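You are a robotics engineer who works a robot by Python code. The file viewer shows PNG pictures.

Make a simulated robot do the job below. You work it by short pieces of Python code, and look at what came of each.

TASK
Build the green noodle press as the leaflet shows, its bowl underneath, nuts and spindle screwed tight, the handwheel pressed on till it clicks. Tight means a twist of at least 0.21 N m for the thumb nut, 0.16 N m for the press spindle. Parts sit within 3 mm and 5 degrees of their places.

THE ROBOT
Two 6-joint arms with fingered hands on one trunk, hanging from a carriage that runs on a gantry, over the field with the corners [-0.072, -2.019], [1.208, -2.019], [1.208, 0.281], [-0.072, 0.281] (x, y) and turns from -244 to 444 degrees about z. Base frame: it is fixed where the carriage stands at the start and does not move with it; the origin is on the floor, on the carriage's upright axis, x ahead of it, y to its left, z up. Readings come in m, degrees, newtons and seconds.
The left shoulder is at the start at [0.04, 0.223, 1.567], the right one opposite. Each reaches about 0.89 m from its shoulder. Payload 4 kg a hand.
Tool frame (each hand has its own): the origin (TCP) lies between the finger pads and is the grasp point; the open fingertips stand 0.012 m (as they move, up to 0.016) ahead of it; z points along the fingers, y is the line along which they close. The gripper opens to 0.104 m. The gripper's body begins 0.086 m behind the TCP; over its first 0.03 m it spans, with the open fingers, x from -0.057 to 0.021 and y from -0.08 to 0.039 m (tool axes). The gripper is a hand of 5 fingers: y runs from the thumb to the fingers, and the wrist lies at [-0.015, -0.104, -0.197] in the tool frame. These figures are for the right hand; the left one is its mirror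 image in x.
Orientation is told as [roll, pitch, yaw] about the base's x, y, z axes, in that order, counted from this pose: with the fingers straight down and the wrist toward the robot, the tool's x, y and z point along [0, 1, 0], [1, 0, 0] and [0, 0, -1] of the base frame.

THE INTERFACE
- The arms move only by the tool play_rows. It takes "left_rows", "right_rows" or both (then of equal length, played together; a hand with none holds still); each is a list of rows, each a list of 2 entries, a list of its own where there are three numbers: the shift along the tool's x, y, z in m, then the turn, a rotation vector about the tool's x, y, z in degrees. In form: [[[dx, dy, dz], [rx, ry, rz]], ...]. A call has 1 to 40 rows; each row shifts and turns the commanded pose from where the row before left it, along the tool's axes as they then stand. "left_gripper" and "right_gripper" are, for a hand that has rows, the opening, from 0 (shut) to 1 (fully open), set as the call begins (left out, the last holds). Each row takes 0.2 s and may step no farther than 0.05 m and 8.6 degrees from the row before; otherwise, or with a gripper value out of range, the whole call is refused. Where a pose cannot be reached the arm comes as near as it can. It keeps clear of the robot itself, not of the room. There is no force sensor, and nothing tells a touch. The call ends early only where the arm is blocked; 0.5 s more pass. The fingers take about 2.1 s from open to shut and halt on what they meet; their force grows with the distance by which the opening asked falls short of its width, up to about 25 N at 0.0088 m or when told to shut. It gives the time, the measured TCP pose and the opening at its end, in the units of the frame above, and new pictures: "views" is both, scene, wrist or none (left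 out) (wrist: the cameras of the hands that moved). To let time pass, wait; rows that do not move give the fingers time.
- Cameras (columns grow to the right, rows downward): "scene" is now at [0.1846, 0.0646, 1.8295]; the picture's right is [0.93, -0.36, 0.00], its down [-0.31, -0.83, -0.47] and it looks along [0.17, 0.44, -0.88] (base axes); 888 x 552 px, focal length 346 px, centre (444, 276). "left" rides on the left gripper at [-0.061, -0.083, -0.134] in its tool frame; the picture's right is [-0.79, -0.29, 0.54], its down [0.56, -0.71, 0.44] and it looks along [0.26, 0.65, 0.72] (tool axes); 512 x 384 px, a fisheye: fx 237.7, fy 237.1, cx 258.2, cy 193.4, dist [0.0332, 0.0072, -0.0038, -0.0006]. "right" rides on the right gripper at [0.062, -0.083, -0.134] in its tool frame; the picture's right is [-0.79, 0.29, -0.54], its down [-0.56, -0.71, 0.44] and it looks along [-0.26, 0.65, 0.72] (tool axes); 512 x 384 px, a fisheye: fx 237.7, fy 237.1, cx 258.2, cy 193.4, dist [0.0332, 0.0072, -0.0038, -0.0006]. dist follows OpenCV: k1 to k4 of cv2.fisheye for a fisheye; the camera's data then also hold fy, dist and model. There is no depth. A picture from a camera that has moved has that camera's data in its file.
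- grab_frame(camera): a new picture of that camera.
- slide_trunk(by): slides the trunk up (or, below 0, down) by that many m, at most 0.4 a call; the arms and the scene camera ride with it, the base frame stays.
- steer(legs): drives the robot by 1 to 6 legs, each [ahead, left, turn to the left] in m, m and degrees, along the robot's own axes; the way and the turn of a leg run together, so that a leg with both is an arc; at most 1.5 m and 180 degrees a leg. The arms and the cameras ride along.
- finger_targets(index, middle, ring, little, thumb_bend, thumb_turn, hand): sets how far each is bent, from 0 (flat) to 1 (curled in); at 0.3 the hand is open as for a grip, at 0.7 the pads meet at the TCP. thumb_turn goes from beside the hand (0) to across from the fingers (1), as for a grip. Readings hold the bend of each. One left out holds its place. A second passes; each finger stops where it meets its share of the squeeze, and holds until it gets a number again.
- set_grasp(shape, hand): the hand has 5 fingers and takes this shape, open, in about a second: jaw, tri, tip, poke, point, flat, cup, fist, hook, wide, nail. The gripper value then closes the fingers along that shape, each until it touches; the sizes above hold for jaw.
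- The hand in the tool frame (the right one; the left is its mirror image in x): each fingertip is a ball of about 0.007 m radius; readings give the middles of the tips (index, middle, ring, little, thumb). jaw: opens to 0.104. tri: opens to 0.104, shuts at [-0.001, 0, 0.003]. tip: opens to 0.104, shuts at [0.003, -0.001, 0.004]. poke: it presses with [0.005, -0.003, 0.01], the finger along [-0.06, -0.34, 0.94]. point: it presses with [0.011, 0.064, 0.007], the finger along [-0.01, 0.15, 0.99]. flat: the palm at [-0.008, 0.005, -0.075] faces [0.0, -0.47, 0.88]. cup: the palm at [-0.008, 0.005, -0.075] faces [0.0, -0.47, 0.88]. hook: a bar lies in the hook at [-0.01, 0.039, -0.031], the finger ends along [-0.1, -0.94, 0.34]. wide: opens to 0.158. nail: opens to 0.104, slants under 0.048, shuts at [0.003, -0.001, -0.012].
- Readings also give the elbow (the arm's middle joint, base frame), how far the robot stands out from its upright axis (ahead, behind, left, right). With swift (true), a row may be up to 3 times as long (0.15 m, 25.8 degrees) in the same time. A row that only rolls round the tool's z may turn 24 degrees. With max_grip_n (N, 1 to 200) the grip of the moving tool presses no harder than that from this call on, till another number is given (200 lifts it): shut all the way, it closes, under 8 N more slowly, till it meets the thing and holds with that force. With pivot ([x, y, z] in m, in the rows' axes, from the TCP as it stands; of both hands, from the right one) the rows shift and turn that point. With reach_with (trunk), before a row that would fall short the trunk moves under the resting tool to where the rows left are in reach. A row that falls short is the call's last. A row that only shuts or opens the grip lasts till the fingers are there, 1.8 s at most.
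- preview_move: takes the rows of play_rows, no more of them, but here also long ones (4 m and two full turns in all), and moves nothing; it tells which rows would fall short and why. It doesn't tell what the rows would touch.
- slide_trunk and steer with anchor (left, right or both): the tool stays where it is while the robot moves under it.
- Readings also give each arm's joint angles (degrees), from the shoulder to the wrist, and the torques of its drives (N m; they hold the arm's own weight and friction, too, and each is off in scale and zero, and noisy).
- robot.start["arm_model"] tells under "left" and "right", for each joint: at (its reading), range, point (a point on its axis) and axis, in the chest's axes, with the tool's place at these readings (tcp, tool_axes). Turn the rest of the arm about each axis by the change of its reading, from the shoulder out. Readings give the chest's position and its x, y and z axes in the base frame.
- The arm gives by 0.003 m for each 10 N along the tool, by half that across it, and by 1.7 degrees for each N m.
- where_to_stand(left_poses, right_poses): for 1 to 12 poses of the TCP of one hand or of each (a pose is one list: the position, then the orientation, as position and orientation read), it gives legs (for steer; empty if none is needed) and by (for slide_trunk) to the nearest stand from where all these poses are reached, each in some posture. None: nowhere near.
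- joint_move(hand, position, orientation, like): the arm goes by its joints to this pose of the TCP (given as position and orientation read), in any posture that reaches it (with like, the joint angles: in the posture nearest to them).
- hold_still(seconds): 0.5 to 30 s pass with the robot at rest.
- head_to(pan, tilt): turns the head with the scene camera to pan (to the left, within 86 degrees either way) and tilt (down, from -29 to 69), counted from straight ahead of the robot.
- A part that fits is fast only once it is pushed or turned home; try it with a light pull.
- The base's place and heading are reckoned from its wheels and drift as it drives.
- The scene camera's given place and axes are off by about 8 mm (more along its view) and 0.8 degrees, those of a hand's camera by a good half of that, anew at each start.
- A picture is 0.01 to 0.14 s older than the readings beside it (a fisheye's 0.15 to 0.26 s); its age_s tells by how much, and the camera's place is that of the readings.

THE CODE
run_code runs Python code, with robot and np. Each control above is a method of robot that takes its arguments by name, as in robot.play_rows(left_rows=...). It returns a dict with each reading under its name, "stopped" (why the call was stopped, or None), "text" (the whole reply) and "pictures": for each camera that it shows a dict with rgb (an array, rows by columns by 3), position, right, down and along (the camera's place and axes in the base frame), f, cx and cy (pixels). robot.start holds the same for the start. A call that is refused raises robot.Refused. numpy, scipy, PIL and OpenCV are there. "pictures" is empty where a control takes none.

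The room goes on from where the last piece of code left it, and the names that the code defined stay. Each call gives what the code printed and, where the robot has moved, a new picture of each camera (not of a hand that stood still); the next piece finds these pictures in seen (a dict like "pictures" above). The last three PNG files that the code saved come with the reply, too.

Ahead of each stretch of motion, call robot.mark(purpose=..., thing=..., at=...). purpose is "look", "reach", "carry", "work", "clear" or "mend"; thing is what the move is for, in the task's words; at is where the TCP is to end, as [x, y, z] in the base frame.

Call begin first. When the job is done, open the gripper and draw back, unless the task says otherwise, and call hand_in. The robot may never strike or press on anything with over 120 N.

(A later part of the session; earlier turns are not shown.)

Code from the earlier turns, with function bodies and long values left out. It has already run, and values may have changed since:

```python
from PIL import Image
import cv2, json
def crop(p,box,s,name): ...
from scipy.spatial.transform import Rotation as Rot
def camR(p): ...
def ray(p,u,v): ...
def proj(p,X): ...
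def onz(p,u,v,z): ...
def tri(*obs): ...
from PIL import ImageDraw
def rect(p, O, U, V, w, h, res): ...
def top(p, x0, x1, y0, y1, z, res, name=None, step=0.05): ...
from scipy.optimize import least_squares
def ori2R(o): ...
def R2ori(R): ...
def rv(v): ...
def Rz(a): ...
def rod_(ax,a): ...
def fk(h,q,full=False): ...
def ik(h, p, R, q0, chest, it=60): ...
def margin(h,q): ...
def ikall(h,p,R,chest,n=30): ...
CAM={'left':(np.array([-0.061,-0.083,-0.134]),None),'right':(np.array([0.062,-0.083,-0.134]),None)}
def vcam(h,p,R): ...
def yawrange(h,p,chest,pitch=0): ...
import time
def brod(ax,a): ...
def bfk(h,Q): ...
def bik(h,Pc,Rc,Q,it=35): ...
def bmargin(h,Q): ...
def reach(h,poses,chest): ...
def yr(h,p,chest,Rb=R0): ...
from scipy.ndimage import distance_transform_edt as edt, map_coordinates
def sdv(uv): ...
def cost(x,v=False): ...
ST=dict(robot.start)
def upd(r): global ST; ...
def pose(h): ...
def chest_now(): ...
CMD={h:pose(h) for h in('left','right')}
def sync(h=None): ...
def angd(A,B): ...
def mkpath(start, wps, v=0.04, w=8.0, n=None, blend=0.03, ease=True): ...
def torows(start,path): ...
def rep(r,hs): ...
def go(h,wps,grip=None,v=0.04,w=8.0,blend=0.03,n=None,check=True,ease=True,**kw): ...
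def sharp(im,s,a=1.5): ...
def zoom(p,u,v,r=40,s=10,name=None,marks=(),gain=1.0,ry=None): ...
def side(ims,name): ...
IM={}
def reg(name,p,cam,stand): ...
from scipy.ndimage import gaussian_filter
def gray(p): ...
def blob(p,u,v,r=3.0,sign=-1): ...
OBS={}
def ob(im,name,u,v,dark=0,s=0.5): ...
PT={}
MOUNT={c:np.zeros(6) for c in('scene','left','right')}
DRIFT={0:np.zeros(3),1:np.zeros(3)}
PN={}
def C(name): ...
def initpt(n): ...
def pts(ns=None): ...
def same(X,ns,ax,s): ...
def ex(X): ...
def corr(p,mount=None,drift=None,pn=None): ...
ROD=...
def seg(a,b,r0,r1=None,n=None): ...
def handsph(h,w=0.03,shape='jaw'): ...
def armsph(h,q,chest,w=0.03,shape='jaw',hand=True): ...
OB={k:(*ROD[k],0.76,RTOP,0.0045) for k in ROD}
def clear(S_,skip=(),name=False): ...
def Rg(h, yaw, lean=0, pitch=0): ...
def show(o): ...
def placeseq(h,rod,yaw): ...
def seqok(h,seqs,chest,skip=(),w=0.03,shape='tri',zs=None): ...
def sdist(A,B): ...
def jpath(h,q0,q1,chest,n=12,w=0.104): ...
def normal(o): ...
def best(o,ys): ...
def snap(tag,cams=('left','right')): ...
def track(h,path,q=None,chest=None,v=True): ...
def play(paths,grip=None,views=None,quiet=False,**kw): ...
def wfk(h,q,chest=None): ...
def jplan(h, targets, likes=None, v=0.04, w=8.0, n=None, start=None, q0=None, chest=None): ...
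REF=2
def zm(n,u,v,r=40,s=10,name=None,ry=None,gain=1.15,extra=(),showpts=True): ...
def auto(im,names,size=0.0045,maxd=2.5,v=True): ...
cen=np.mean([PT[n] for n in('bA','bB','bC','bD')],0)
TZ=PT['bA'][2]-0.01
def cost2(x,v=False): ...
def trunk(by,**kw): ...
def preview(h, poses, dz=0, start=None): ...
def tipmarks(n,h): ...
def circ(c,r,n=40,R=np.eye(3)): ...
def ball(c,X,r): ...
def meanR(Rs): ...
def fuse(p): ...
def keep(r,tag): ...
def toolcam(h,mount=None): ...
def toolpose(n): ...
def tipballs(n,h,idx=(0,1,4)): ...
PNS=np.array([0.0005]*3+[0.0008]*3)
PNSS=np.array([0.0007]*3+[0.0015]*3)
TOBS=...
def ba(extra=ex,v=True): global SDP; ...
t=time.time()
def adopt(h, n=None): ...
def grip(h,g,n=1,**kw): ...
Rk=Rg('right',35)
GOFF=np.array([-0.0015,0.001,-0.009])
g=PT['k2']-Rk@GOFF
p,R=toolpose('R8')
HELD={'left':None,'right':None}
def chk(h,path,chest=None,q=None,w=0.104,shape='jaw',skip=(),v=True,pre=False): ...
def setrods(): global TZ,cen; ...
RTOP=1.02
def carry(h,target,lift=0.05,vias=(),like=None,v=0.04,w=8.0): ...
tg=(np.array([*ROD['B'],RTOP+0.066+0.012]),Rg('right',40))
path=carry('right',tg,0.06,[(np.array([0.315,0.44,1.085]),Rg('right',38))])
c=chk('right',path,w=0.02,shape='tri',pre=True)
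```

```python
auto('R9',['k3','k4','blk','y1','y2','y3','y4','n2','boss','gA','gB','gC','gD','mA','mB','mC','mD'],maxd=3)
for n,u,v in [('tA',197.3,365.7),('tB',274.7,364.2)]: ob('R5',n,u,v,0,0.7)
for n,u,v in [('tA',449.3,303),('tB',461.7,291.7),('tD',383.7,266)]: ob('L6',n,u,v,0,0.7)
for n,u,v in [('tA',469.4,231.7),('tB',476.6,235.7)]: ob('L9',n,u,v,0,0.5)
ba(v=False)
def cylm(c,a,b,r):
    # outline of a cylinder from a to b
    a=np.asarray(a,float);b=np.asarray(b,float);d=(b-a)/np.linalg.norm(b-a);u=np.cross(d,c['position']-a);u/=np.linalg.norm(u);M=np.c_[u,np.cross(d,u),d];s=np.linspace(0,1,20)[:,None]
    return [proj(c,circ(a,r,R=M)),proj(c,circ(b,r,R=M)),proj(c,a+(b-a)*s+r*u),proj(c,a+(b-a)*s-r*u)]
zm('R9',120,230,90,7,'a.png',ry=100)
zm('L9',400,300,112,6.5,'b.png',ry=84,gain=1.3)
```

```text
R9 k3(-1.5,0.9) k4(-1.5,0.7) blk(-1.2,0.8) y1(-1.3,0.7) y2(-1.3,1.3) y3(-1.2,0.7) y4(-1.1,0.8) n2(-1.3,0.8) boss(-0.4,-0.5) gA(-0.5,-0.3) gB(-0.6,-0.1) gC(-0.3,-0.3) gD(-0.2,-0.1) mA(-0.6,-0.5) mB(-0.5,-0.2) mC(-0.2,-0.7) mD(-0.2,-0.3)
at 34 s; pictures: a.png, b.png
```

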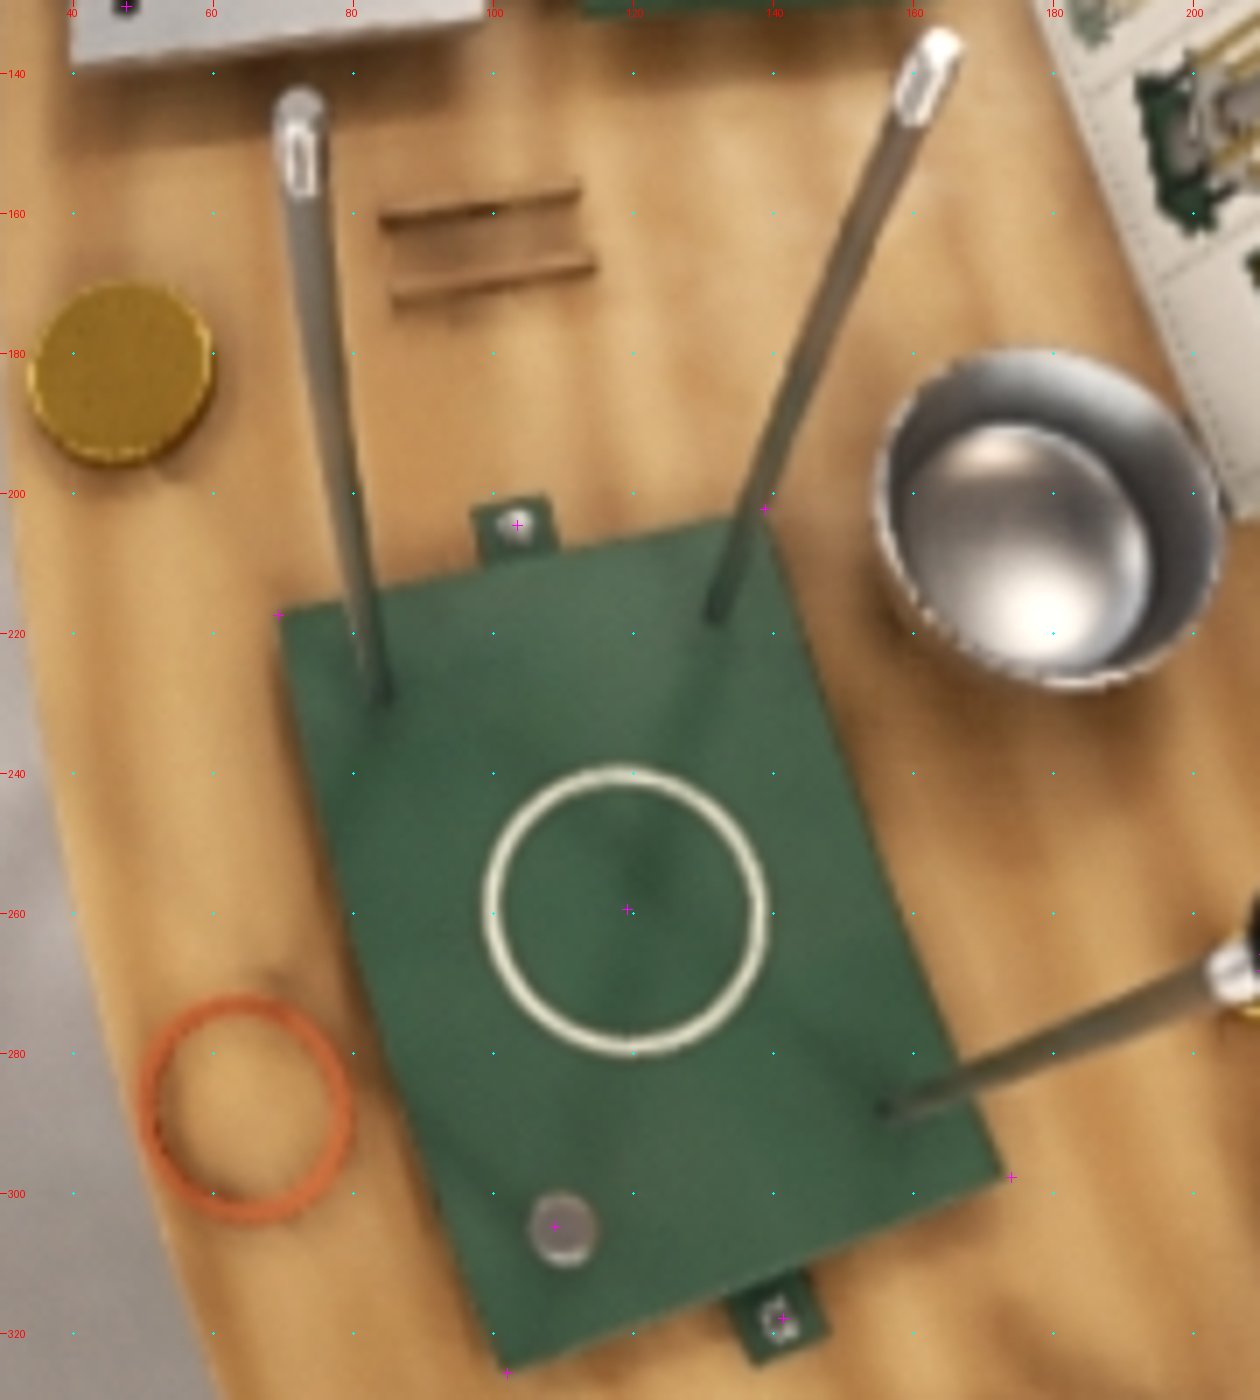

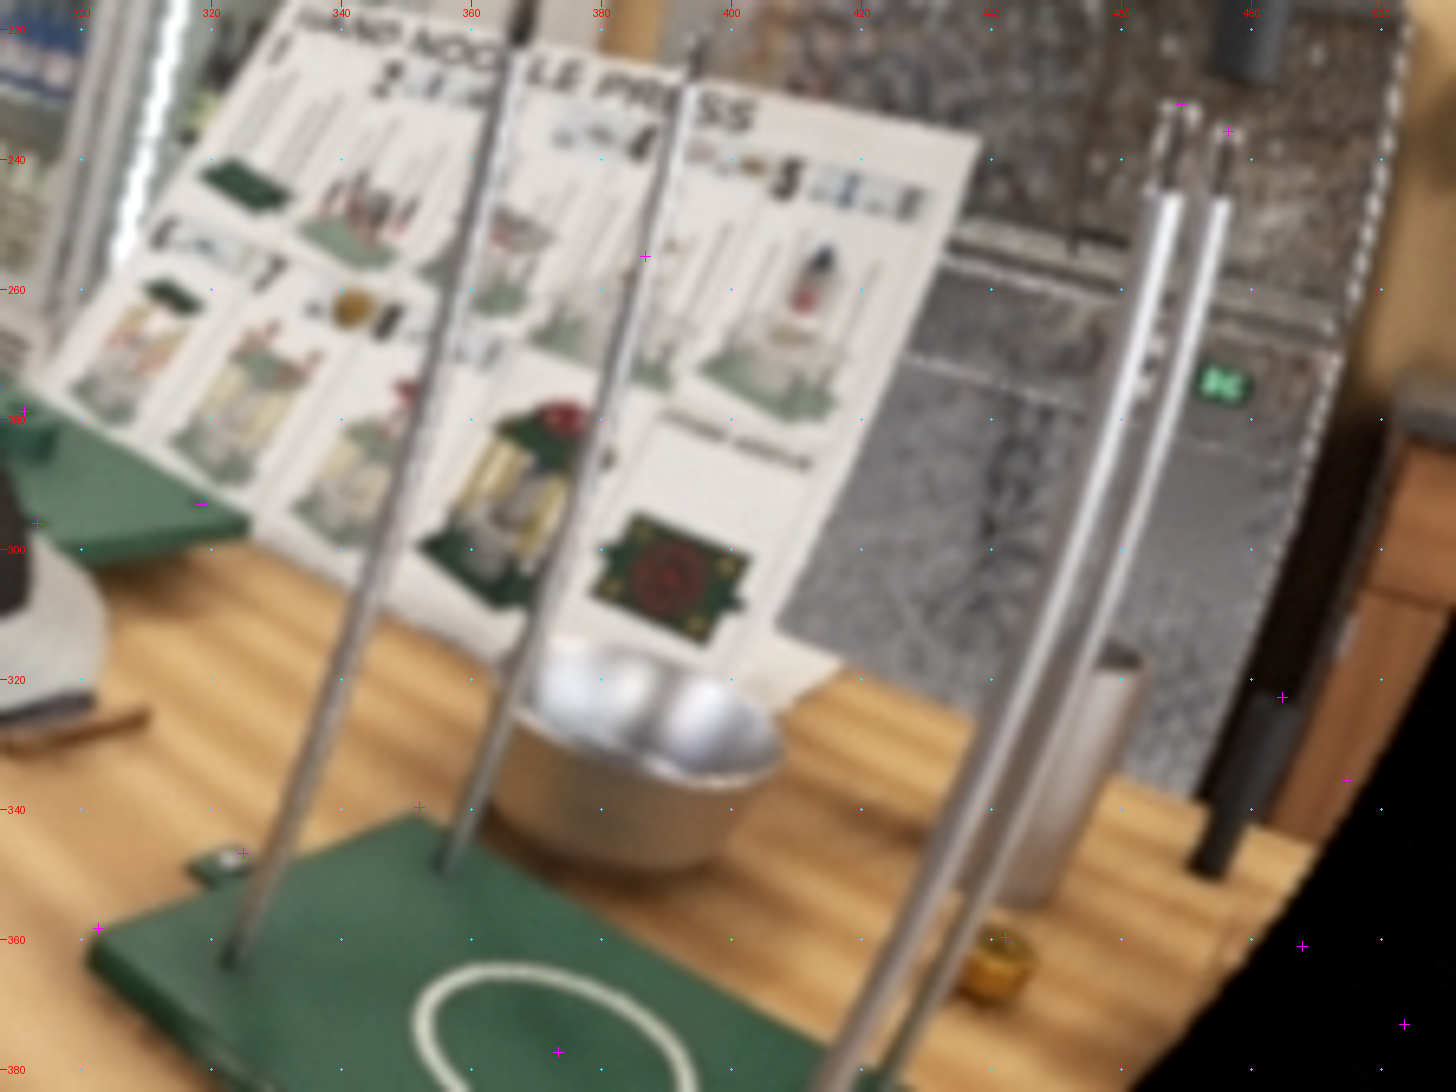

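```python
PT.pop('tD')
for n,u,v,s in [('tA',110,305.2,0.4),('tC',72.2,145.3,0.5),('tD',163.8,136.3,0.5),('bA',101.7,326,0.5),('bB',173.3,297.5,0.5),('bC',69,216.5,0.5),('ringc',118.8,259.5,0.4),('sL',103,204.3,0.5),('sR',140.7,318,0.5)]: ob('R9',n,u,v,0,s)
for n,u,v,s in [('bD',351.3,340.3,0.7),('bC',301,359.7,0.7),('n1',441,360.7,1),('rC',323.3,364,0.7),('rD',356.3,348.7,0.7)]: ob('L9',n,u,v,0,s)
for n,u,v,s in [('rC',84,229,0.7),('rD',131.6,217,0.7),('rB',156,288,0.7)]: ob('R9',n,u,v,0,s)
for n,u,v,s in [('rC',163.7,269.8,0.7),('rD',205.7,279.3,0.7),('rB',198.7,345.4,0.7),('rA',152.2,339.4,0.7),('tC',212.7,234.5,0.7)]: ob('R5',n,u,v,0,s)
ob('L1','tD',415.5,335,0,0.7)
def ex(X):
    r=same(X,['bA','bB','bC','bD','ringc','rA','rB','rC','rD'],2,0.0003)+same(X,['y1','y2','y3','y4'],2,0.0003)+same(X,['k1','k2','k4'],2,0.0003)+same(X,['n1','n2','n3','n4'],2,0.001)+same(X,['gA','gB','gC','gD'],2,0.0003)+same(X,['mA','mB','mC','mD'],2,0.0003)+same(X,['tA','tB','tC','tD'],2,0.0002)
    for k in 'ABCD': r+=list((X['t'+k]-X['r'+k])[:2]/0.0002)
    for p in 'tbgm':
        a,b,c,d=[X[p+k] for k in 'ABCD'];r+=list((a+d-b-c)[:2]/0.0002)+[(b-a)@(c-a)/0.15/0.0002]
    for p in 'gm':
        r+=[(np.linalg.norm(X[p+'B']-X[p+'A'])-np.linalg.norm(X['tB']-X['tA']))/0.0002,(np.linalg.norm(X[p+'C']-X[p+'A'])-np.linalg.norm(X['tC']-X['tA']))/0.0002]
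    r+=list(((X['tA']+X['tD']-X['bA']-X['bD'])/2)[:2]/0.0003)+list(((X['tA']+X['tD'])/2-X['ringc'])[:2]/0.0003)
    return r
ba(ex);ba(ex);pts(['tA','tB','tC','tD','bA','bD','mA','mD','gA','gD'])
def colimg(p): 
    if 'f_' not in p: p['f_']=gaussian_filter(p['rgb'].astype(float),(0.5,0.5,0))
    return p['f_']
def samp(p,uv):
    g=colimg(p);return np.stack([map_coordinates(g[...,k],[uv[...,1],uv[...,0]],order=3,mode='nearest',prefilter=False) for k in range(3)],-1)
def findedges(p,uv,nr,rad,pol=0):
    s=np.arange(-rad-1,rad+1.01,0.25);v=samp(p,uv[:,None]+s[None,:,None]*nr[:,None]);d=(v[:,4:]-v[:,:-4]);s=s[2:-2]
    g=np.linalg.norm(d,axis=2)
    if pol: g=g*(np.sign(d.sum(2))==pol)
    gw=g*np.exp(-0.5*(s/(rad*0.9))**2);i=np.clip(gw.argmax(1),1,len(s)-2);k=np.arange(len(uv))
    for _ in range(3): i=np.clip(i+(g[k,i+1]>g[k,i])*1-((g[k,i-1]>g[k,i])&(g[k,i-1]>g[k,i+1]))*1,1,len(s)-2)
    a,b,c=g[k,i-1],g[k,i],g[k,i+1];o=np.clip(0.5*(a-c)/np.minimum(a-2*b+c,-1e-6),-1,1)
    return s[i]+0.25*o,b
def edgefit(model,x0,prior=None,rads=(3,2,1.5,1.5),v=True,sig=0.35):
    # model(x)-> list of (picture name, uv, normals, polarity)
    x=np.array(x0,float)
    for rad in rads:
        M=model(x);Tg=[]
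        for n,uv,nr,pol in M:
            o,g=findedges(IM[n],uv,nr,rad,pol);Tg.append((uv+o[:,None]*nr,nr,np.clip(g/25,0,1)))
        def f(y):
            r=np.concatenate([((m[1]-t)*nr).sum(1)*w/sig for m,(t,nr,w) in zip(model(y),Tg)]);r=r/np.sqrt(1+(r/2.5)**2)
            return np.r_[r,prior(y)] if prior else r
        s=least_squares(f,x,x_scale=0.001,diff_step=None);x=s.x
    sd=np.sqrt(np.diag(np.linalg.pinv(s.jac.T@s.jac)))
    if v: print('fit mm',(x*1e3).round(2),'sd',(sd*1e3).round(2),'rms',np.sqrt((s.fun**2).mean()).round(2))
    return x
def sil(n,c,a,b,r,s0,s1,k=12,sides=(1,-1),pol=0):
    d=(b-a)/np.linalg.norm(b-a);u=np.cross(d,c['position']-a);u/=np.linalg.norm(u);X=a+(b-a)*np.linspace(s0,s1,k)[:,None];out=[]
    for sg in sides:
        uv=proj(c,X+sg*r*u);t=proj(c,X+sg*r*u+1e-4*d)-uv;t/=np.linalg.norm(t,axis=1,keepdims=True);nr=np.c_[-t[:,1],t[:,0]]
        nr*=np.sign(((uv-proj(c,X))*nr).sum(1))[:,None];out.append((n,uv,nr,pol))
    return out
def arc(n,c,a,d,r,a0,a1,k=12,pol=0):
    # circle round a, axis d; angle 0 = side facing the camera
    d=d/np.linalg.norm(d);u=np.cross(d,c['position']-a);u/=np.linalg.norm(u);f=np.cross(u,d);an=np.radians(np.linspace(a0,a1,k))[:,None]
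    e=np.cos(an)*f+np.sin(an)*u;uv=proj(c,a+r*e);t=proj(c,a+r*e+1e-4*np.cross(d,e))-uv;t/=np.linalg.norm(t,axis=1,keepdims=True);nr=np.c_[-t[:,1],t[:,0]]
    nr*=np.sign(((proj(c,a+1.1*r*e)-uv)*nr).sum(1))[:,None];return [(n,uv,nr,pol)]
def tubeparts(x,Lt):
    b=x[:3];d=np.array([x[3],x[4],0]);d[2]=np.sqrt(Lt**2-x[3]**2-x[4]**2);return b,b+d
cR,cL=C('R9'),C('L9')
def tubemodel(x):
    b,t=tubeparts(x,0.075);r=x[5]
    return sil('R9',cR,b,t,r,0.02,0.3,8)+sil('R9',cR,b,t,r,0.3,0.55,6,(1,))+arc('R9',cR,b,t-b,r,-85,85,14)+arc('R9',cR,t,t-b,0.0045,0,340,18,pol=1)+sil('L9',cL,b,t,r,0.03,0.68,16)+arc('L9',cL,b,t-b,r,-50,50,5)
p,R=toolpose('R9');b0=p+R@[-0.0045,0.0005,0.066];t0=p+R@[-0.0055,-0.002,-0.009]
x=edgefit(tubemodel,np.r_[b0,(t0-b0)[:2],0.01]);b,t=tubeparts(x,0.075)
print('bottom-tip',(b-PT['tB'])*1e3,'in tool',R.T@(b-p),R.T@(t-p),'tilt',np.degrees((t-b)[:2]/0.075))
def showfit(n,u,v,r,s,M,extra=(),gain=1.3,ry=None):
    return zoom(IM[n],u,v,r,s,marks=[m[1] for m in M if m[0]==n]+list(extra),gain=gain,ry=ry)
M=tubemodel(x)
side([showfit('R9',225,258,52,8,M,cylm(cR,PT['tB'],PT['tB']-[0,0,0.1],0.004)),showfit('L9',478,225,25,12,M,cylm(cL,PT['tB'],PT['tB']-[0,0,0.1],0.004)+cylm(cL,PT['tA'],PT['tA']-[0,0,0.1],0.004),ry=42)],'a.png')
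```

```text
cost 63.4 nobs 224
scene [ 6.8  3.5 16.3] [-0.06 -0.46  0.6 ] sd [2.3 2.1 1.3] [0.11 0.12 0.08]
left [-2.9  5.3 -0.5] [-0.21  0.14  0.08] sd [1.  1.1 0.9] [0.09 0.11 0.07]
right [0.1 0.5 3.3] [-0.22  0.95 -0.24] sd [0.5 0.5 0.8] [0.07 0.07 0.06]
drift {0: [-0.68, -0.08, -0.08], 1: [1.22, 1.28, -0.13], 2: [0.0, 0.0, 0.0]}
cost 63.3 nobs 224
scene [ 6.8  3.5 16.3] [-0.06 -0.46  0.6 ] sd [2.3 2.1 1.3] [0.11 0.12 0.08]
left [-2.9  5.3 -0.5] [-0.21  0.14  0.08] sd [1.  1.1 0.9] [0.09 0.11 0.07]
right [0.1 0.5 3.3] [-0.22  0.95 -0.24] sd [0.5 0.5 0.8] [0.07 0.07 0.06]
drift {0: [-0.67, -0.08, -0.08], 1: [1.22, 1.28, -0.13], 2: [0.0, 0.0, 0.0]}
tA [0.1675 0.4415 1.0185] [0.6 0.6 0.8]
tB [0.2683 0.4413 1.0185] [0.7 0.6 0.8]
tC [0.1678 0.5933 1.0186] [0.6 0.8 0.8]
tD [0.2686 0.5932 1.0186] [0.7 0.8 0.8]
bA [0.1427 0.4121 0.7498] [0.7 0.7 1.2]
bD [0.2932 0.6226 0.7498] [0.8 0.9 1.2]
mA [0.1175 0.8248 0.7656] [0.8 1.6 1.5]
mD [0.2184 0.9765 0.7655] [1.  1.9 1.5]
gA [0.2893 0.8263 0.7678] [0.9 1.5 1.7]
gD [0.3906 0.9778 0.7678] [1.2 1.8 1.7]
fit mm [ 268.73  440.9  1030.92    1.44   -1.75    9.88] sd [0.36 0.08 0.63 0.35 0.22 0.08] rms 0.75
bottom-tip [ 0.459  -0.4222 12.4303] in tool [-0.0042 -0.0007  0.0683] [-0.0071 -0.001  -0.0066] tilt [ 1.098  -1.3381]
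at 34 s; pictures: a.png
```

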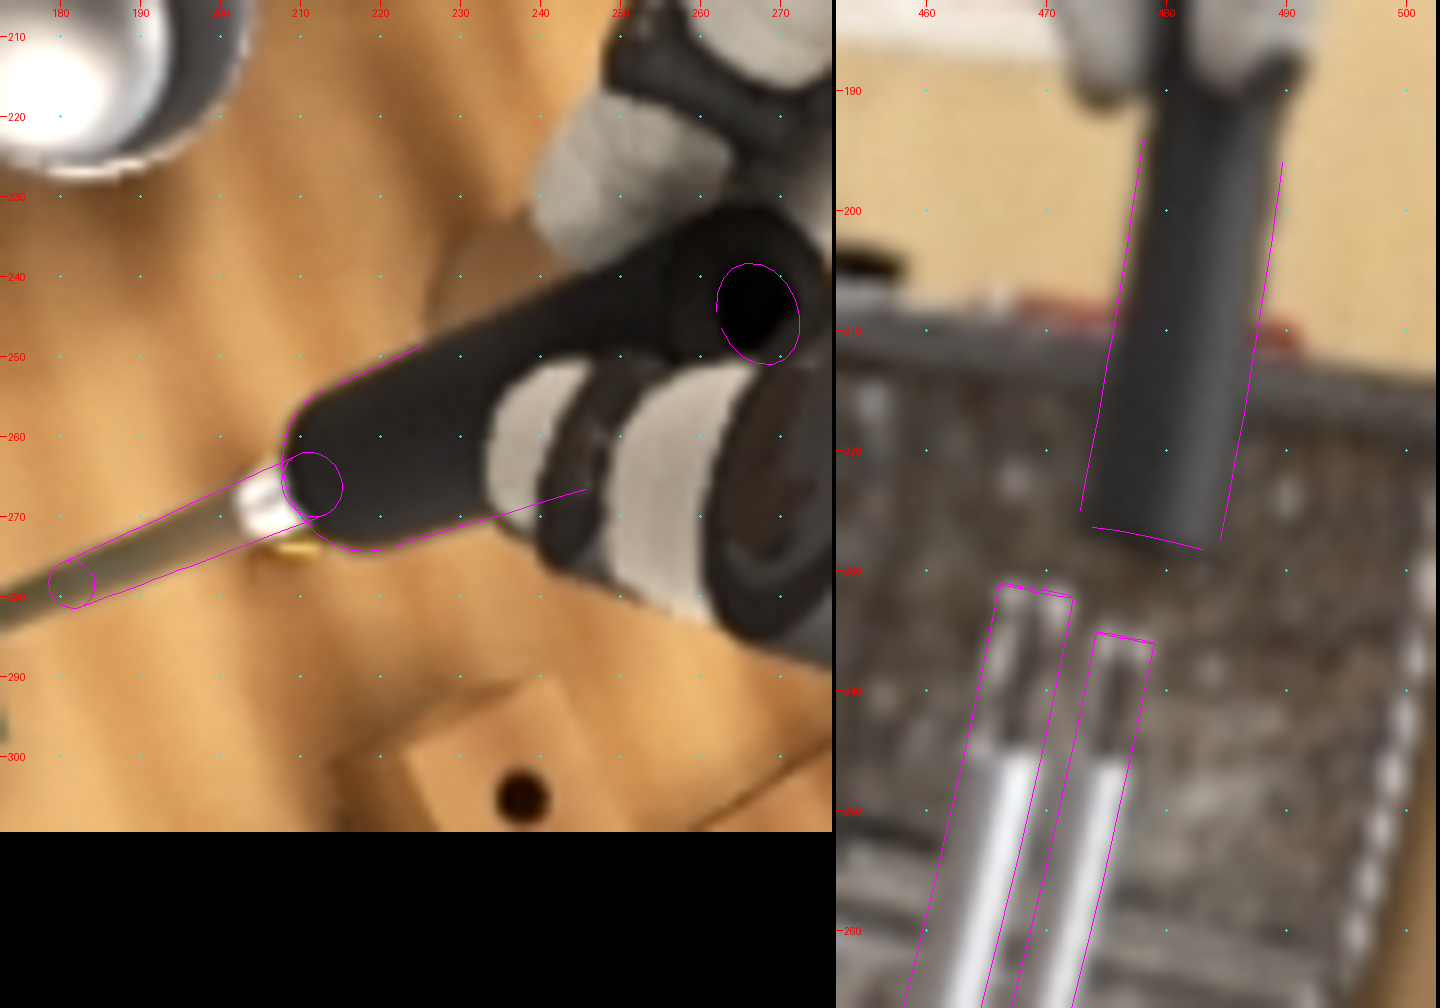

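```python
setrods();RTOP=PT['tA'][2]
KNOWN=['boss','gA','gB','gC','gD','mA','mB','mC','mD','blk','y1','y2','y3','y4','k3','k4','n2']
def fittube(nR,nL,rod,bt,tt,Lt=0.075,s1=0.68,v=True,name='a.png',hole=True,sR=0.3,r0=0.0099,zr=52):
    # bt,tt: first guess of lower and upper end in the tool frame
    cR=C(nR);cL=C(nL) if nL else None;p,R=toolpose(nR);tip=PT['t'+rod]
    def model(x):
        b,t=tubeparts(x,Lt);r=x[5];a=np.r_[x[6:8],tip[2]]
        M=sil(nR,cR,b,t,r,0.02,sR,8)+sil(nR,cR,b,t,r,sR,sR+0.2,6,(-1,))+arc(nR,cR,b,t-b,r,-85,85,14)
        if hole: M+=arc(nR,cR,t,t-b,0.0045,0,340,18,pol=1)
        M+=sil(nR,cR,a-[0,0,0.03],a-[0,0,0.11],x[8],0,1,12)
        if nL: M+=sil(nL,cL,b,t,r,0.03,s1,16)+arc(nL,cL,b,t-b,r,-50,50,5)+sil(nL,cL,a-[0,0,0.02],a-[0,0,0.09],x[8],0,1,10)
        return M
    b0=p+R@bt;t0=p+R@tt
    x=edgefit(model,np.r_[b0,(t0-b0)[:2],r0,tip[:2],0.004],prior=lambda y:np.r_[(y[6:8]-tip[:2])/0.0003,(y[8]-0.004)/0.0002,(y[5]-r0)/0.0002,(y[:3]-b0)/0.003],v=v);b,t=tubeparts(x,Lt)
    e=b-np.r_[x[6:8],tip[2]];print('bottom-tip',(e*1e3).round(2),'rod-BA',((x[6:8]-tip[:2])*1e3).round(2),'in tool',R.T@(b-p),R.T@(t-p),'tilt',np.degrees((t-b)[:2]/Lt).round(2))
    M=model(x);uR=proj(cR,b+(t-b)*0.15);ims=[showfit(nR,*uR,zr,400/zr,M)]
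    if nL: ims.append(showfit(nL,*proj(cL,b),28,10,M,ry=40))
    side(ims,name)
    return dict(e=e,b=b,t=t,bt=R.T@(b-p),tt=R.T@(t-p),p=p,R=R)
def alignto(F,dz,frac=1.0):
    # pose that stands the tube upright with its lower end on the rod axis, dz lower
    d=(F['t']-F['b']);d/=np.linalg.norm(d);ax=np.cross(d,[0,0,1]);Rc=Rot.from_rotvec(ax*frac).as_matrix()
    p,R=CMD['right'];b=p+R@F['bt'];b2=b-[F['e'][0],F['e'][1],dz];R2=Rc@R
    return b2-R2@F['bt'],R2
F=fittube('R9','L9','B',[-0.0042,-0.0007,0.0683],[-0.0071,-0.001,-0.0066])
go('right',[alignto(F,F['e'][2]-0.003)],v=0.004,w=1)
snap('10');auto('R10',KNOWN,maxd=2,v=False);ba(ex,v=False)
F=fittube('R10','L10','B',F['bt'],F['tt'])
```

```text
fit mm [ 268.82  440.93 1030.68    1.57   -1.69    9.87  268.42  441.4     3.8 ] sd [0.34 0.08 0.6  0.34 0.21 0.07 0.3  0.09 0.08] rms 0.88
bottom-tip [ 0.4  -0.47 12.19] rod-BA [0.15 0.07] in tool [-0.0043 -0.0006  0.0686] [-0.0072 -0.0008 -0.0064] tilt [ 1.2  -1.29]
right [0.2636 0.4483 1.0879] [-1.9, 0.2, 40.0] err mm [-2.1  5.  -0.8] deg 0.32 w 0.009 q [-14.1, 17.4, 0.0, 129.4, -18.4, -101.9, 63.1]
fit mm [ 266.56  442.48 1017.92    1.87   -0.59    9.97  268.43  441.6     3.82] sd [0.33 0.08 0.56 0.34 0.23 0.07 0.3  0.09 0.09] rms 1.01
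bottom-tip [-1.87  0.88 -0.73] rod-BA [0.15 0.52] in tool [-0.0045 -0.0003  0.0706] [-0.0086  0.0006 -0.0042] tilt [ 1.43 -0.45]
at 35 s; pictures: scene, right, a.png
```

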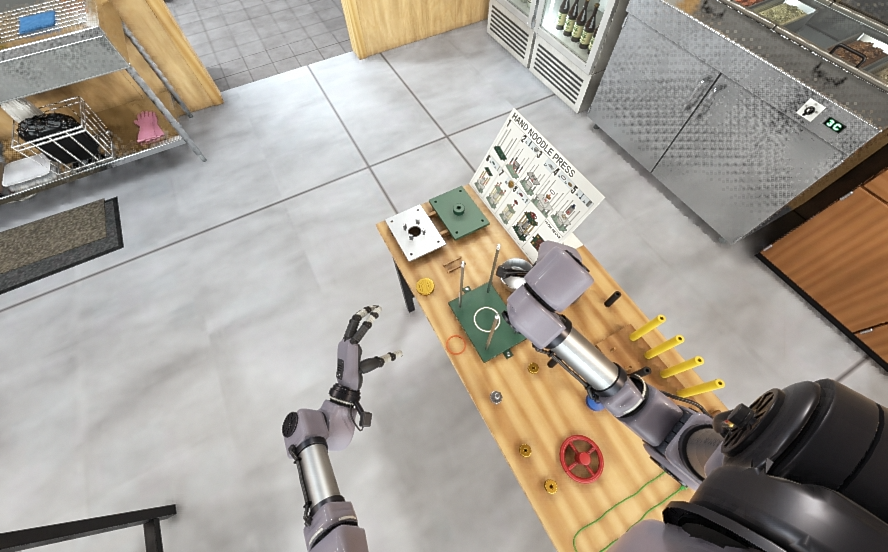

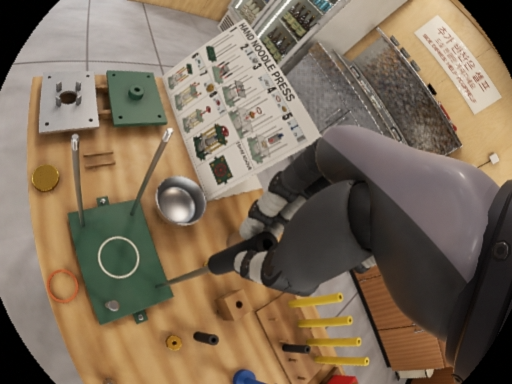

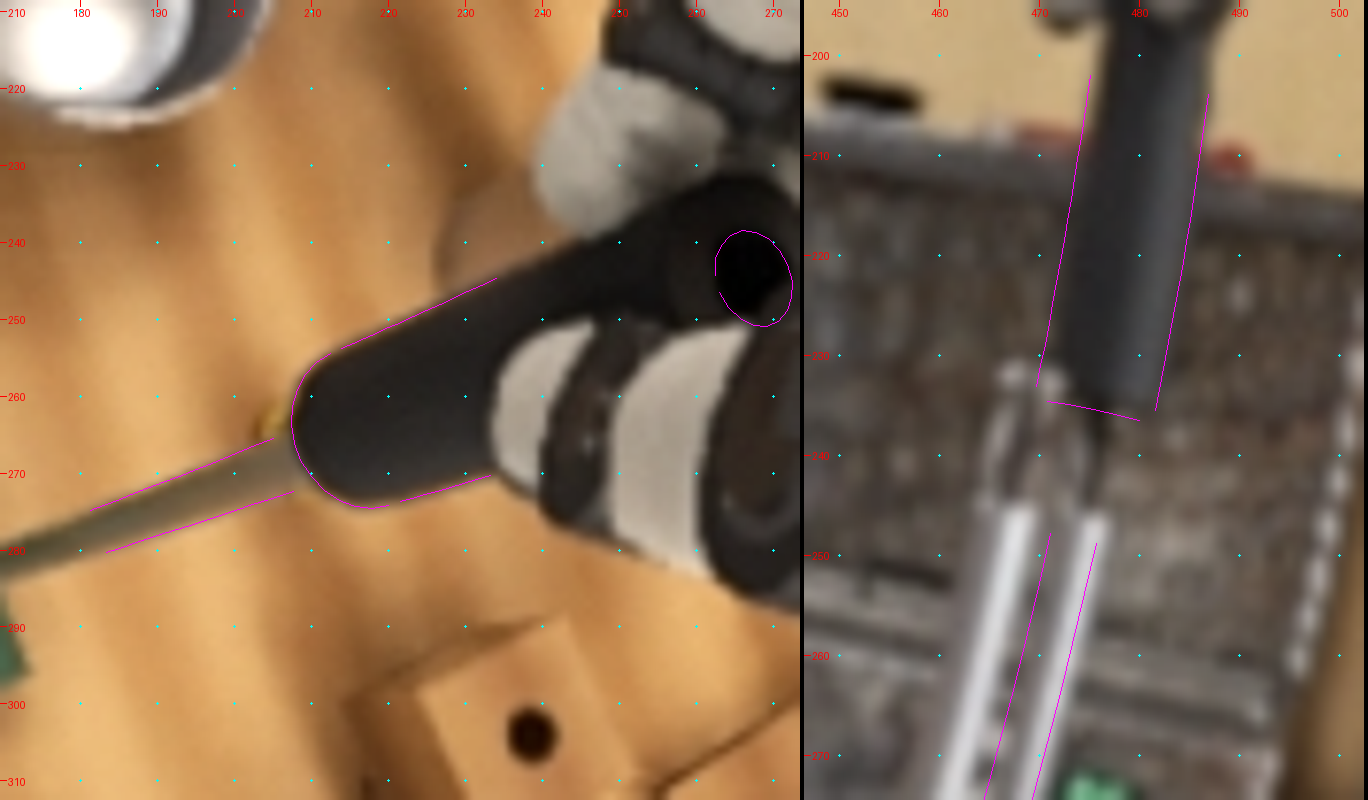

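```python
def klt(a,b,uv,guess=None,win=13):
    ga=cv2.cvtColor(IM[a]['rgb'],cv2.COLOR_RGB2GRAY).astype(float);gb=cv2.cvtColor(IM[b]['rgb'],cv2.COLOR_RGB2GRAY).astype(float);gb=np.clip(gb*ga.mean()/gb.mean(),0,255)
    uv=np.array(uv,np.float32).reshape(-1,1,2);g=uv.copy() if guess is None else np.array(guess,np.float32).reshape(-1,1,2)
    o,st,er=cv2.calcOpticalFlowPyrLK(ga.astype(np.uint8),gb.astype(np.uint8),uv,g,winSize=(win,win),maxLevel=0,flags=cv2.OPTFLOW_USE_INITIAL_FLOW,criteria=(3,50,0.001))
    return o[:,0],st[:,0],er[:,0]
def transfer(a,b,names=None,v=True,maxd=2.0):
    ns=[n for (i,n) in OBS if i==a and (names is None or n in names)];uv=np.array([OBS[(a,n)][:2] for n in ns]);X=np.array([PT[n] for n in ns])
    g=uv+proj(C(b),X)-proj(C(a),X);o,st,er=klt(a,b,uv,g,11);t=[]
    for n,x,y,s,e in zip(ns,o,g,st,er):
        if s and e<9 and np.linalg.norm(x-y)<maxd: OBS[(b,n)]=(float(x[0]),float(x[1]),OBS[(a,n)][2]);t.append('%s(%.1f,%.1f)'%(n,*(x-y)))
    if v: print(b,*t)
uv=np.array([(301,359.7),(323,364),(441,362),(469,240),(393,305),(475,275),(462,116),(318,44),(300,150)])
print(klt('L9','L10',uv)[0]-uv)
print(klt('L9','L10',[(475,185),(487,186),(478,226)],[(474,191),(486,192),(477,232)],9)[0]-[(475,185),(487,186),(478,226)])
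print(klt('R9','R10',[(212,264),(267,244),(240,260),(245,228)])[0]-[(212,264),(267,244),(240,260),(245,228)])
transfer('R9','R10');ba(ex,v=False)
a,A=toolpose('R9');b,B=toolpose('R10');ca,CA=IM['R9']['right_cmd'];cb,CB=IM['R10']['right_cmd']
print('actual',(b-a)*1e3,np.degrees(Rot.from_matrix(B@A.T).as_rotvec()),'cmd',(cb-ca)*1e3,np.degrees(Rot.from_matrix(CB@CA.T).as_rotvec()))
for n in('R7','R8','R9','R10'): print(n,(toolpose(n)[0]-IM[n]['right_cmd'][0])*1e3,np.degrees(Rot.from_matrix(toolpose(n)[1]@IM[n]['right_cmd'][1].T).as_rotvec()),PN.get(n))
print(ST['chest position'],ST['right_joint torques'])
```

```text
[[ 0.4487 -0.1564]
 [ 0.33   -0.4148]
 [ 0.2863 -0.3522]
 [ 0.3109 -0.0252]
 [ 0.1757 -0.1927]
 [ 0.1357 -0.2139]
 [-0.0131 -0.149 ]
 [ 0.0379 -0.0378]
 [ 0.0781 -0.038 ]]
[[-2.0489  6.1491]
 [-2.1169  6.5117]
 [-1.8533  4.0156]]
[[ 4.4577 40.9942]
 [ 0.3053  0.1229]
 [ 0.2876  0.0234]
 [ 0.7991  0.5388]]
R10 k3(0.1,-0.1) k4(-0.1,-0.2) blk(-0.0,-0.2) y1(0.1,-0.1) y2(0.1,-0.3) y3(0.3,-0.0) y4(0.2,-0.0) n2(-0.1,-0.3) boss(0.1,0.1) gA(0.1,0.1) gB(0.2,0.1) gC(0.1,0.1) gD(0.0,0.1) mA(0.2,0.1) mB(0.1,0.1) mC(0.1,0.3) mD(0.2,0.1) tC(-0.3,-0.4) bA(-0.2,-0.4) bB(-0.2,-0.3) bC(-0.3,0.0) ringc(0.1,0.3) sL(0.1,-0.1) sR(0.0,-0.2) rC(0.3,-0.3) rD(0.0,0.2) rB(1.2,0.3)
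actual [ -3.9875   2.7738 -10.8084] [-1.023  -0.923   0.0406] cmd [-1.8346  2.0186 -9.3489] [-1.2942 -1.202  -0.    ]
Traceback (most recent call last):
  File "code45", line 20, in <module>
    for n in('R7','R8','R9','R10'): print(n,(toolpose(n)[0]-IM[n]['right_cmd'][0])*1e3,np.degrees(Rot.from_matrix(toolpose(n)[1]@IM[n]['right_cmd'][1].T).as_rotvec()),PN.get(n))
                                                            ~~~~~^^^^^^^^^^^^^
KeyError: 'right_cmd'
at 35 s; pictures: none, as the robot has not moved
```

```python
ch=chest_now()
q9=np.array([-15.3,20.5,0,132.1,-15.3,-102.9,66.0]);q10=np.array(ST['right_joint angles'])
p9,R9=wfk('right',q9,ch);p10,R10=wfk('right',q10,ch)
print('fk',p9,p10,(p10-p9)*1e3,np.degrees(Rot.from_matrix(R10@R9.T).as_rotvec()))
qi9=ik('right',*IM['R9']['right_cmd'],q9,ch)[0];qi10=ik('right',*IM['R10']['right_cmd'],q9,ch)[0];print('ideal dq',qi10-qi9,'read dq',q10-q9)
qa9=ik('right',a,A,q9,ch)[0];qa10=ik('right',b,B,q9,ch)[0];print('fitted dq',qa10-qa9)
print(IM['R9']['right_pose'][0],IM['R10']['right_pose'][0],a,b,PN['R9'],PN['R10'])
print(ST['chest position'],ST['right_joint torques'],ST['left_joint angles'])
r=robot.grab_frame(camera='right');print(r['text']);IM['tmp']=dict(r['pictures']['right']);print(klt('R10','tmp',[(103,204),(140,318),(238,304),(76,140)])[0]-[(103,204),(140,318),(238,304),(76,140)])
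```

```text
fk [0.2661 0.4464 1.0993] [0.2636 0.4479 1.0881] [ -2.4893   1.4737 -11.168 ] [-1.2184 -1.08   -0.0177]
ideal dq [ 1.5215 -2.9863  0.     -2.5808 -2.975   0.5304 -3.175 ] read dq [ 1.2 -3.1  0.  -2.7 -3.1  1.  -2.9]
fitted dq [ 1.4545 -3.4278  0.     -2.759  -3.2618  1.1284 -3.0976]
[0.2653 0.445  1.0985] [0.2636 0.4483 1.0879] [0.2666 0.445  1.0992] [0.2626 0.4478 1.0884] [ 0.0003 -0.0004  0.0006  0.0002  0.0015 -0.0014] [-0.0004 -0.     -0.0003  0.0008 -0.0012  0.0003]
[-0.0635, 0.0311, 1.4807] [3.7, 5.53, -0.13, 7.47, -1.18, 0.46, 0.36] [17.5, -11.3, 0.0, 47.6, 105.1, -59.7, -78.7]
taken
[[ 0.0029  0.0055]
 [-0.0147  0.0313]
 [ 0.0162 -0.0106]
 [-0.0001  0.0249]]
at 35 s; pictures: none, as the robot has not moved
```

```python
def snap(tag,cams=('left','right'),k=4):
    for c in cams:
        r=robot.grab_frame(camera=c);n=keep(r,tag)[c];acc=IM[n]['rgb'].astype(float)
        for _ in range(k-1): acc+=robot.grab_frame(camera=c)['pictures'][c]['rgb']
        IM[n]['rgb']=np.round(acc/k).astype(np.uint8);IM[n]['f_']=gaussian_filter(acc/k,(0.5,0.5,0))
snap('10',('left',),8)
transfer('L9','L10',['bC','bD','n1','rC','rD','tA']);ba(ex,v=False)
def elev(n,X,w=0.05,h=0.13,res=0.00016,gain=1.6,zs=()):
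    c=C(n);d=np.asarray(X)-c['position'];d[2]=0;d/=np.linalg.norm(d);U=np.array([d[1],-d[0],0]);O=np.asarray(X)-U*w/2+[0,0,h/2]
    c['rgb']=IM[n]['rgb'];im=Image.fromarray(np.clip(rect(c,O,U,[0,0,-1],w,h,res)*float(gain),0,255).astype(np.uint8));dr=ImageDraw.Draw(im)
    for z in np.arange(np.ceil((O[2]-h)/0.005)*0.005,O[2],0.005):
        v=(O[2]-z)/res;dr.line([(0,v),(10,v)],fill=(255,0,0));dr.text((12,v-5),'%.3f'%z,fill=(255,0,0));dr.line([(w/2/res-3,v),(w/2/res+3,v)],fill=(0,255,255))
    return im
X=PT['tB']+[0,0,0.035]
side([elev('L9',X),elev('L10',X),elev('L9',X,gain=3),elev('L10',X,gain=3)],'a.png');print(PT['tB'])
```

```text
L10 bD(0.7,-0.0) bC(0.8,-0.1) n1(0.4,-0.3) rC(0.6,-0.3) rD(0.8,0.1)
[0.2684 0.4411 1.0186]
at 35 s; pictures: a.png
```

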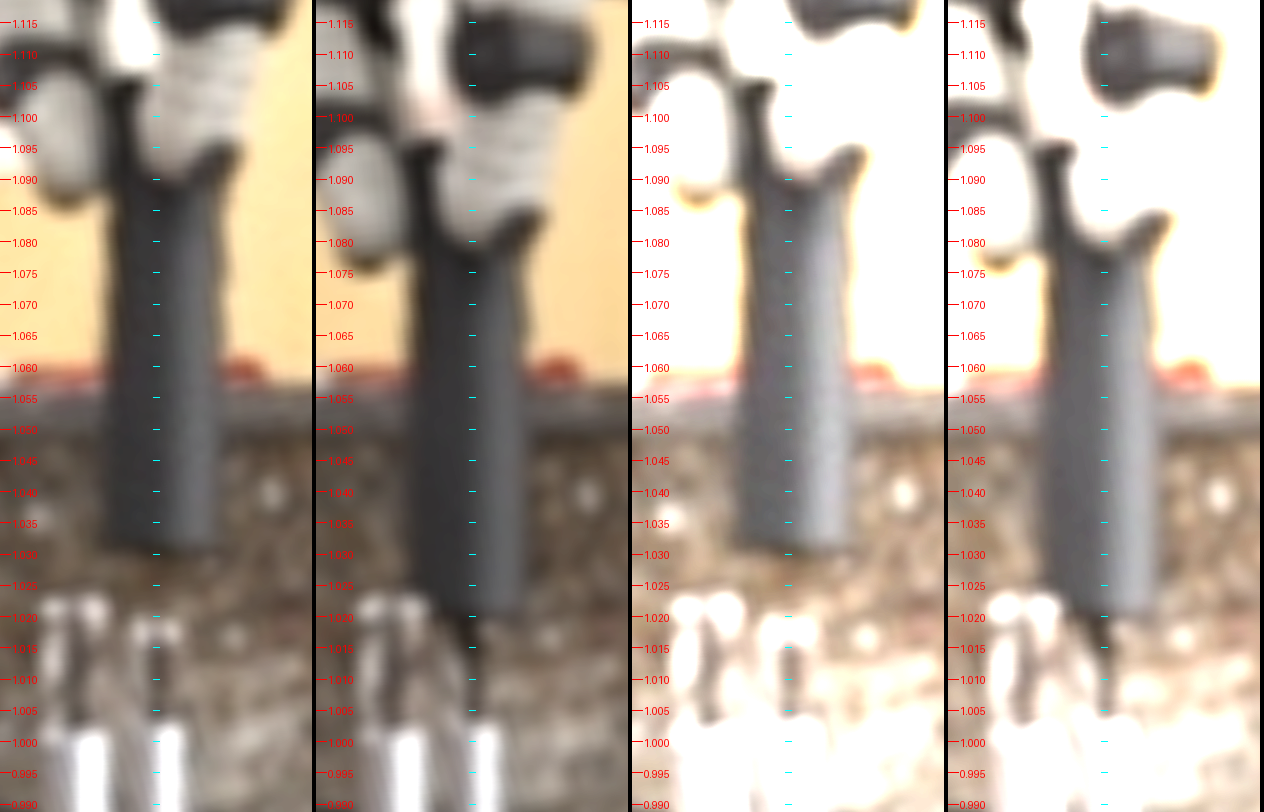

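```python
def fittube(nR,nL,rod,bt,tt,Lt=0.075,s1=0.68,v=False,name='a.png',hole=True,sR=0.3,r0=0.0099,zr=52,zb=None,sz=0.0003):
    cR=C(nR);cL=C(nL) if nL else None;p,R=toolpose(nR);tip=PT['t'+rod]
    def model(x):
        b,t=tubeparts(x,Lt);r=x[5];a=np.r_[x[6:8],tip[2]]
        M=sil(nR,cR,b,t,r,0.02,sR,8)+sil(nR,cR,b,t,r,sR,sR+0.2,6,(-1,))+arc(nR,cR,b,t-b,r,-85,85,14)
        if hole: M+=arc(nR,cR,t,t-b,0.0045,0,340,18,pol=1)
        M+=sil(nR,cR,a-[0,0,0.035],a-[0,0,0.11],x[8],0,1,12)
        if nL: M+=sil(nL,cL,b,t,r,0.03,s1,16)
        return M
    b0=p+R@bt;t0=p+R@tt
    if zb is not None: b0[2]=zb
    x=edgefit(model,np.r_[b0,(t0-b0)[:2],r0,tip[:2],0.004],prior=lambda y:np.r_[(y[6:8]-tip[:2])/0.0002,(y[8]-0.004)/0.0002,(y[5]-r0)/0.0002,(y[:3]-b0)/[0.003,0.003,sz/3]],v=v);b,t=tubeparts(x,Lt)
    e=b-np.r_[x[6:8],tip[2]];print('bottom-tip',(e*1e3).round(2),'rod-BA',((x[6:8]-tip[:2])*1e3).round(2),'in tool',R.T@(b-p),R.T@(t-p),'tilt',np.degrees((t-b)[:2]/Lt).round(2))
    M=model(x);uR=proj(cR,b+(t-b)*0.15);ims=[showfit(nR,*uR,zr,400/zr,M)]
    if nL: ims.append(elev(nL,tip+[0,0,0.035]))
    side(ims,name)
    return dict(e=e,b=b,t=t,bt=R.T@(b-p),tt=R.T@(t-p),p=p,R=R)
F=fittube('R10','L10','B',[-0.0043,-0.0006,0.068],[-0.0072,-0.0008,-0.007],zb=1.0205)
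p,R=CMD['right'];e=F['e']*[1,1,0]
robot.mark(purpose='carry',thing='black spacer',at=[*ROD['B'],0.82])
play({'right':[(p-e,R),(p-e-[0,0,0.002],R),(p-e-[0,0,0.005],R),(p-e-[0,0,0.008],R)]})
def look(tag,prev,cams=('left','right')):
    snap(tag,cams)
    for c in cams: transfer(c[0].upper()+prev,c[0].upper()+tag,v=False)
    ba(ex,v=False)
look('11','10');print(ST['right_fingertips'])
F=fittube('R11','L11','B',F['bt'],F['tt'])
```

```text
bottom-tip [-3.06  0.85  1.85] rod-BA [0.02 0.38] in tool [-0.0037 -0.0012  0.068 ] [-0.0072 -0.0011 -0.0069] tilt [ 0.73 -0.45]
right [0.2659 0.446  1.0795] [-1.9, 0.1, 40.0] err mm [-2.8  3.5 -1.2] deg 0.23 w 0.0097 q [-15.3, 17.9, 0.0, 128.7, -18.1, -100.3, 64.3]
[[0.0054, 0.0078, 0.0046], [-0.0104, 0.0124, 0.004], [-0.0267, -0.004, -0.0659], [-0.043, -0.0068, -0.0712], [0.0015, -0.0158, 0.0022]]
bottom-tip [ 0.59 -0.82 -6.6 ] rod-BA [0.02 0.49] in tool [-0.0032 -0.0001  0.068 ] [-0.0072 -0.0013 -0.0069] tilt [ 0.15 -1.31]
at 36 s; pictures: scene, right, a.png
```

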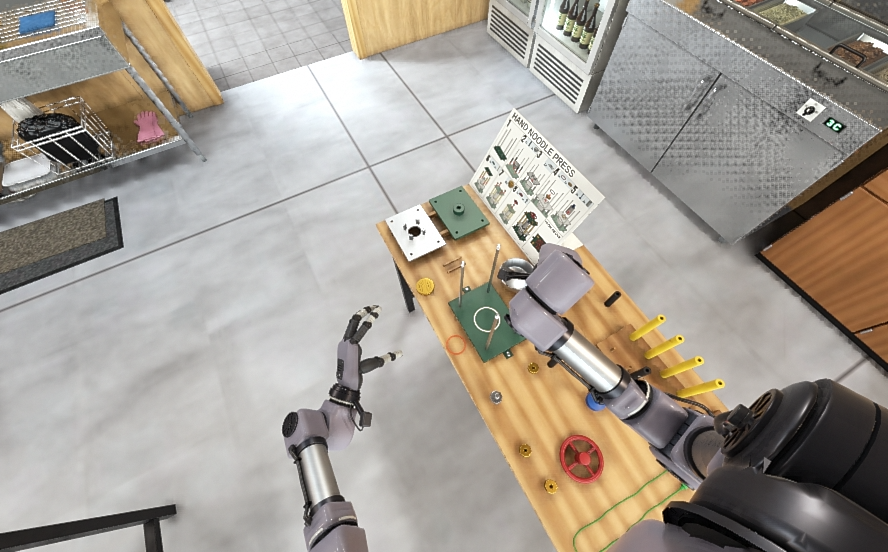

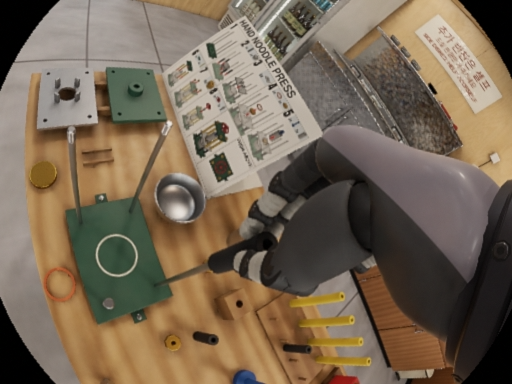

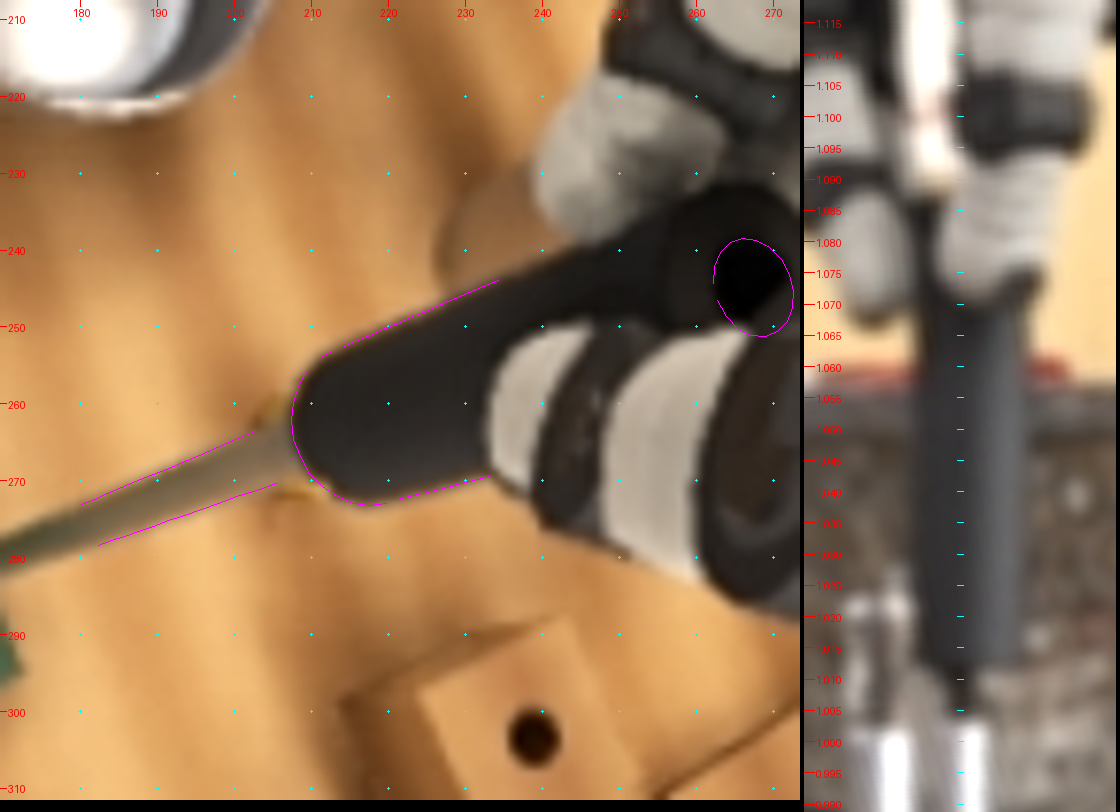

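```python
CMD['right']=(CMD['right'][0]+[-0.0026,0.0033,-0.0008],CMD['right'][1])
def slidepath(rod,gp,yaw,lean,zs=((1.035,0),(1.01,0.3),(0.985,0.85),(0.96,1.0),(0.818,1.0)),R00=None):
    wp=[]
    for z,f in zs:
        R=Rg('right',yaw,lean*f);wp.append((np.r_[ROD[rod],z]-R@gp,R))
    return wp
gp=np.array([-0.0066,-0.001,0.0035]);HELD['right']=None
for yaw,lean in((40,33),(40,38),(35,38)):
    wp=slidepath('B',gp,yaw,lean);path=mkpath(CMD['right'],wp,v=0.016,w=5,blend=0.008)
    c=chk('right',path,w=0.02,shape='tri',skip=('B',),pre=True)
    H=handsph('right',0.02,'tri');H=H[H[:,2]<-0.04]
    print([round(float(clear(np.c_[H[:,:3]@R.T+p,H[:,3]],[k for k in OB if k!='B'])),3) for p,R in path])
```

```text
chk right n 20 err 0.0001 margin 16 step 9 clear 0.058 plunger row 19 end [-25.  18.   0.  70. -68. -14. 152.]  | every row is in reach
[0.088, 0.076, 0.061, 0.047, 0.037, 0.03, 0.026, 0.023, 0.021, 0.022, 0.02, 0.018, 0.018, 0.018, 0.018, 0.018, 0.018, 0.018, 0.018, 0.018]
chk right n 21 err 0.0862 margin 0 step 12 clear 0.038 plunger row 20 end [-25.  23.   0.  66. -98. -11. 172.]  | right hand would fall short: row 21 (row 21: joint 6 at its end (1 is at the shoulder); short by 0.008 m and 1.0 degrees; another posture of the arm reaches the last pose; with reach_with the robot looks for a place from which the rows are in reach)
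[0.088, 0.076, 0.061, 0.048, 0.039, 0.032, 0.028, 0.025, 0.023, 0.022, 0.024, 0.024, 0.024, 0.024, 0.024, 0.024, 0.024, 0.024, 0.024, 0.024, 0.024]
chk right n 21 err 0.0253 margin 0 step 9 clear 0.042 plunger row 20 end [-25.  19.   0.  67. -86. -15. 172.]  | every row is in reach
[0.088, 0.076, 0.061, 0.048, 0.039, 0.032, 0.028, 0.025, 0.023, 0.022, 0.024, 0.024, 0.024, 0.024, 0.024, 0.024, 0.024, 0.024, 0.024, 0.024, 0.024]
at 36 s; pictures: scene
```

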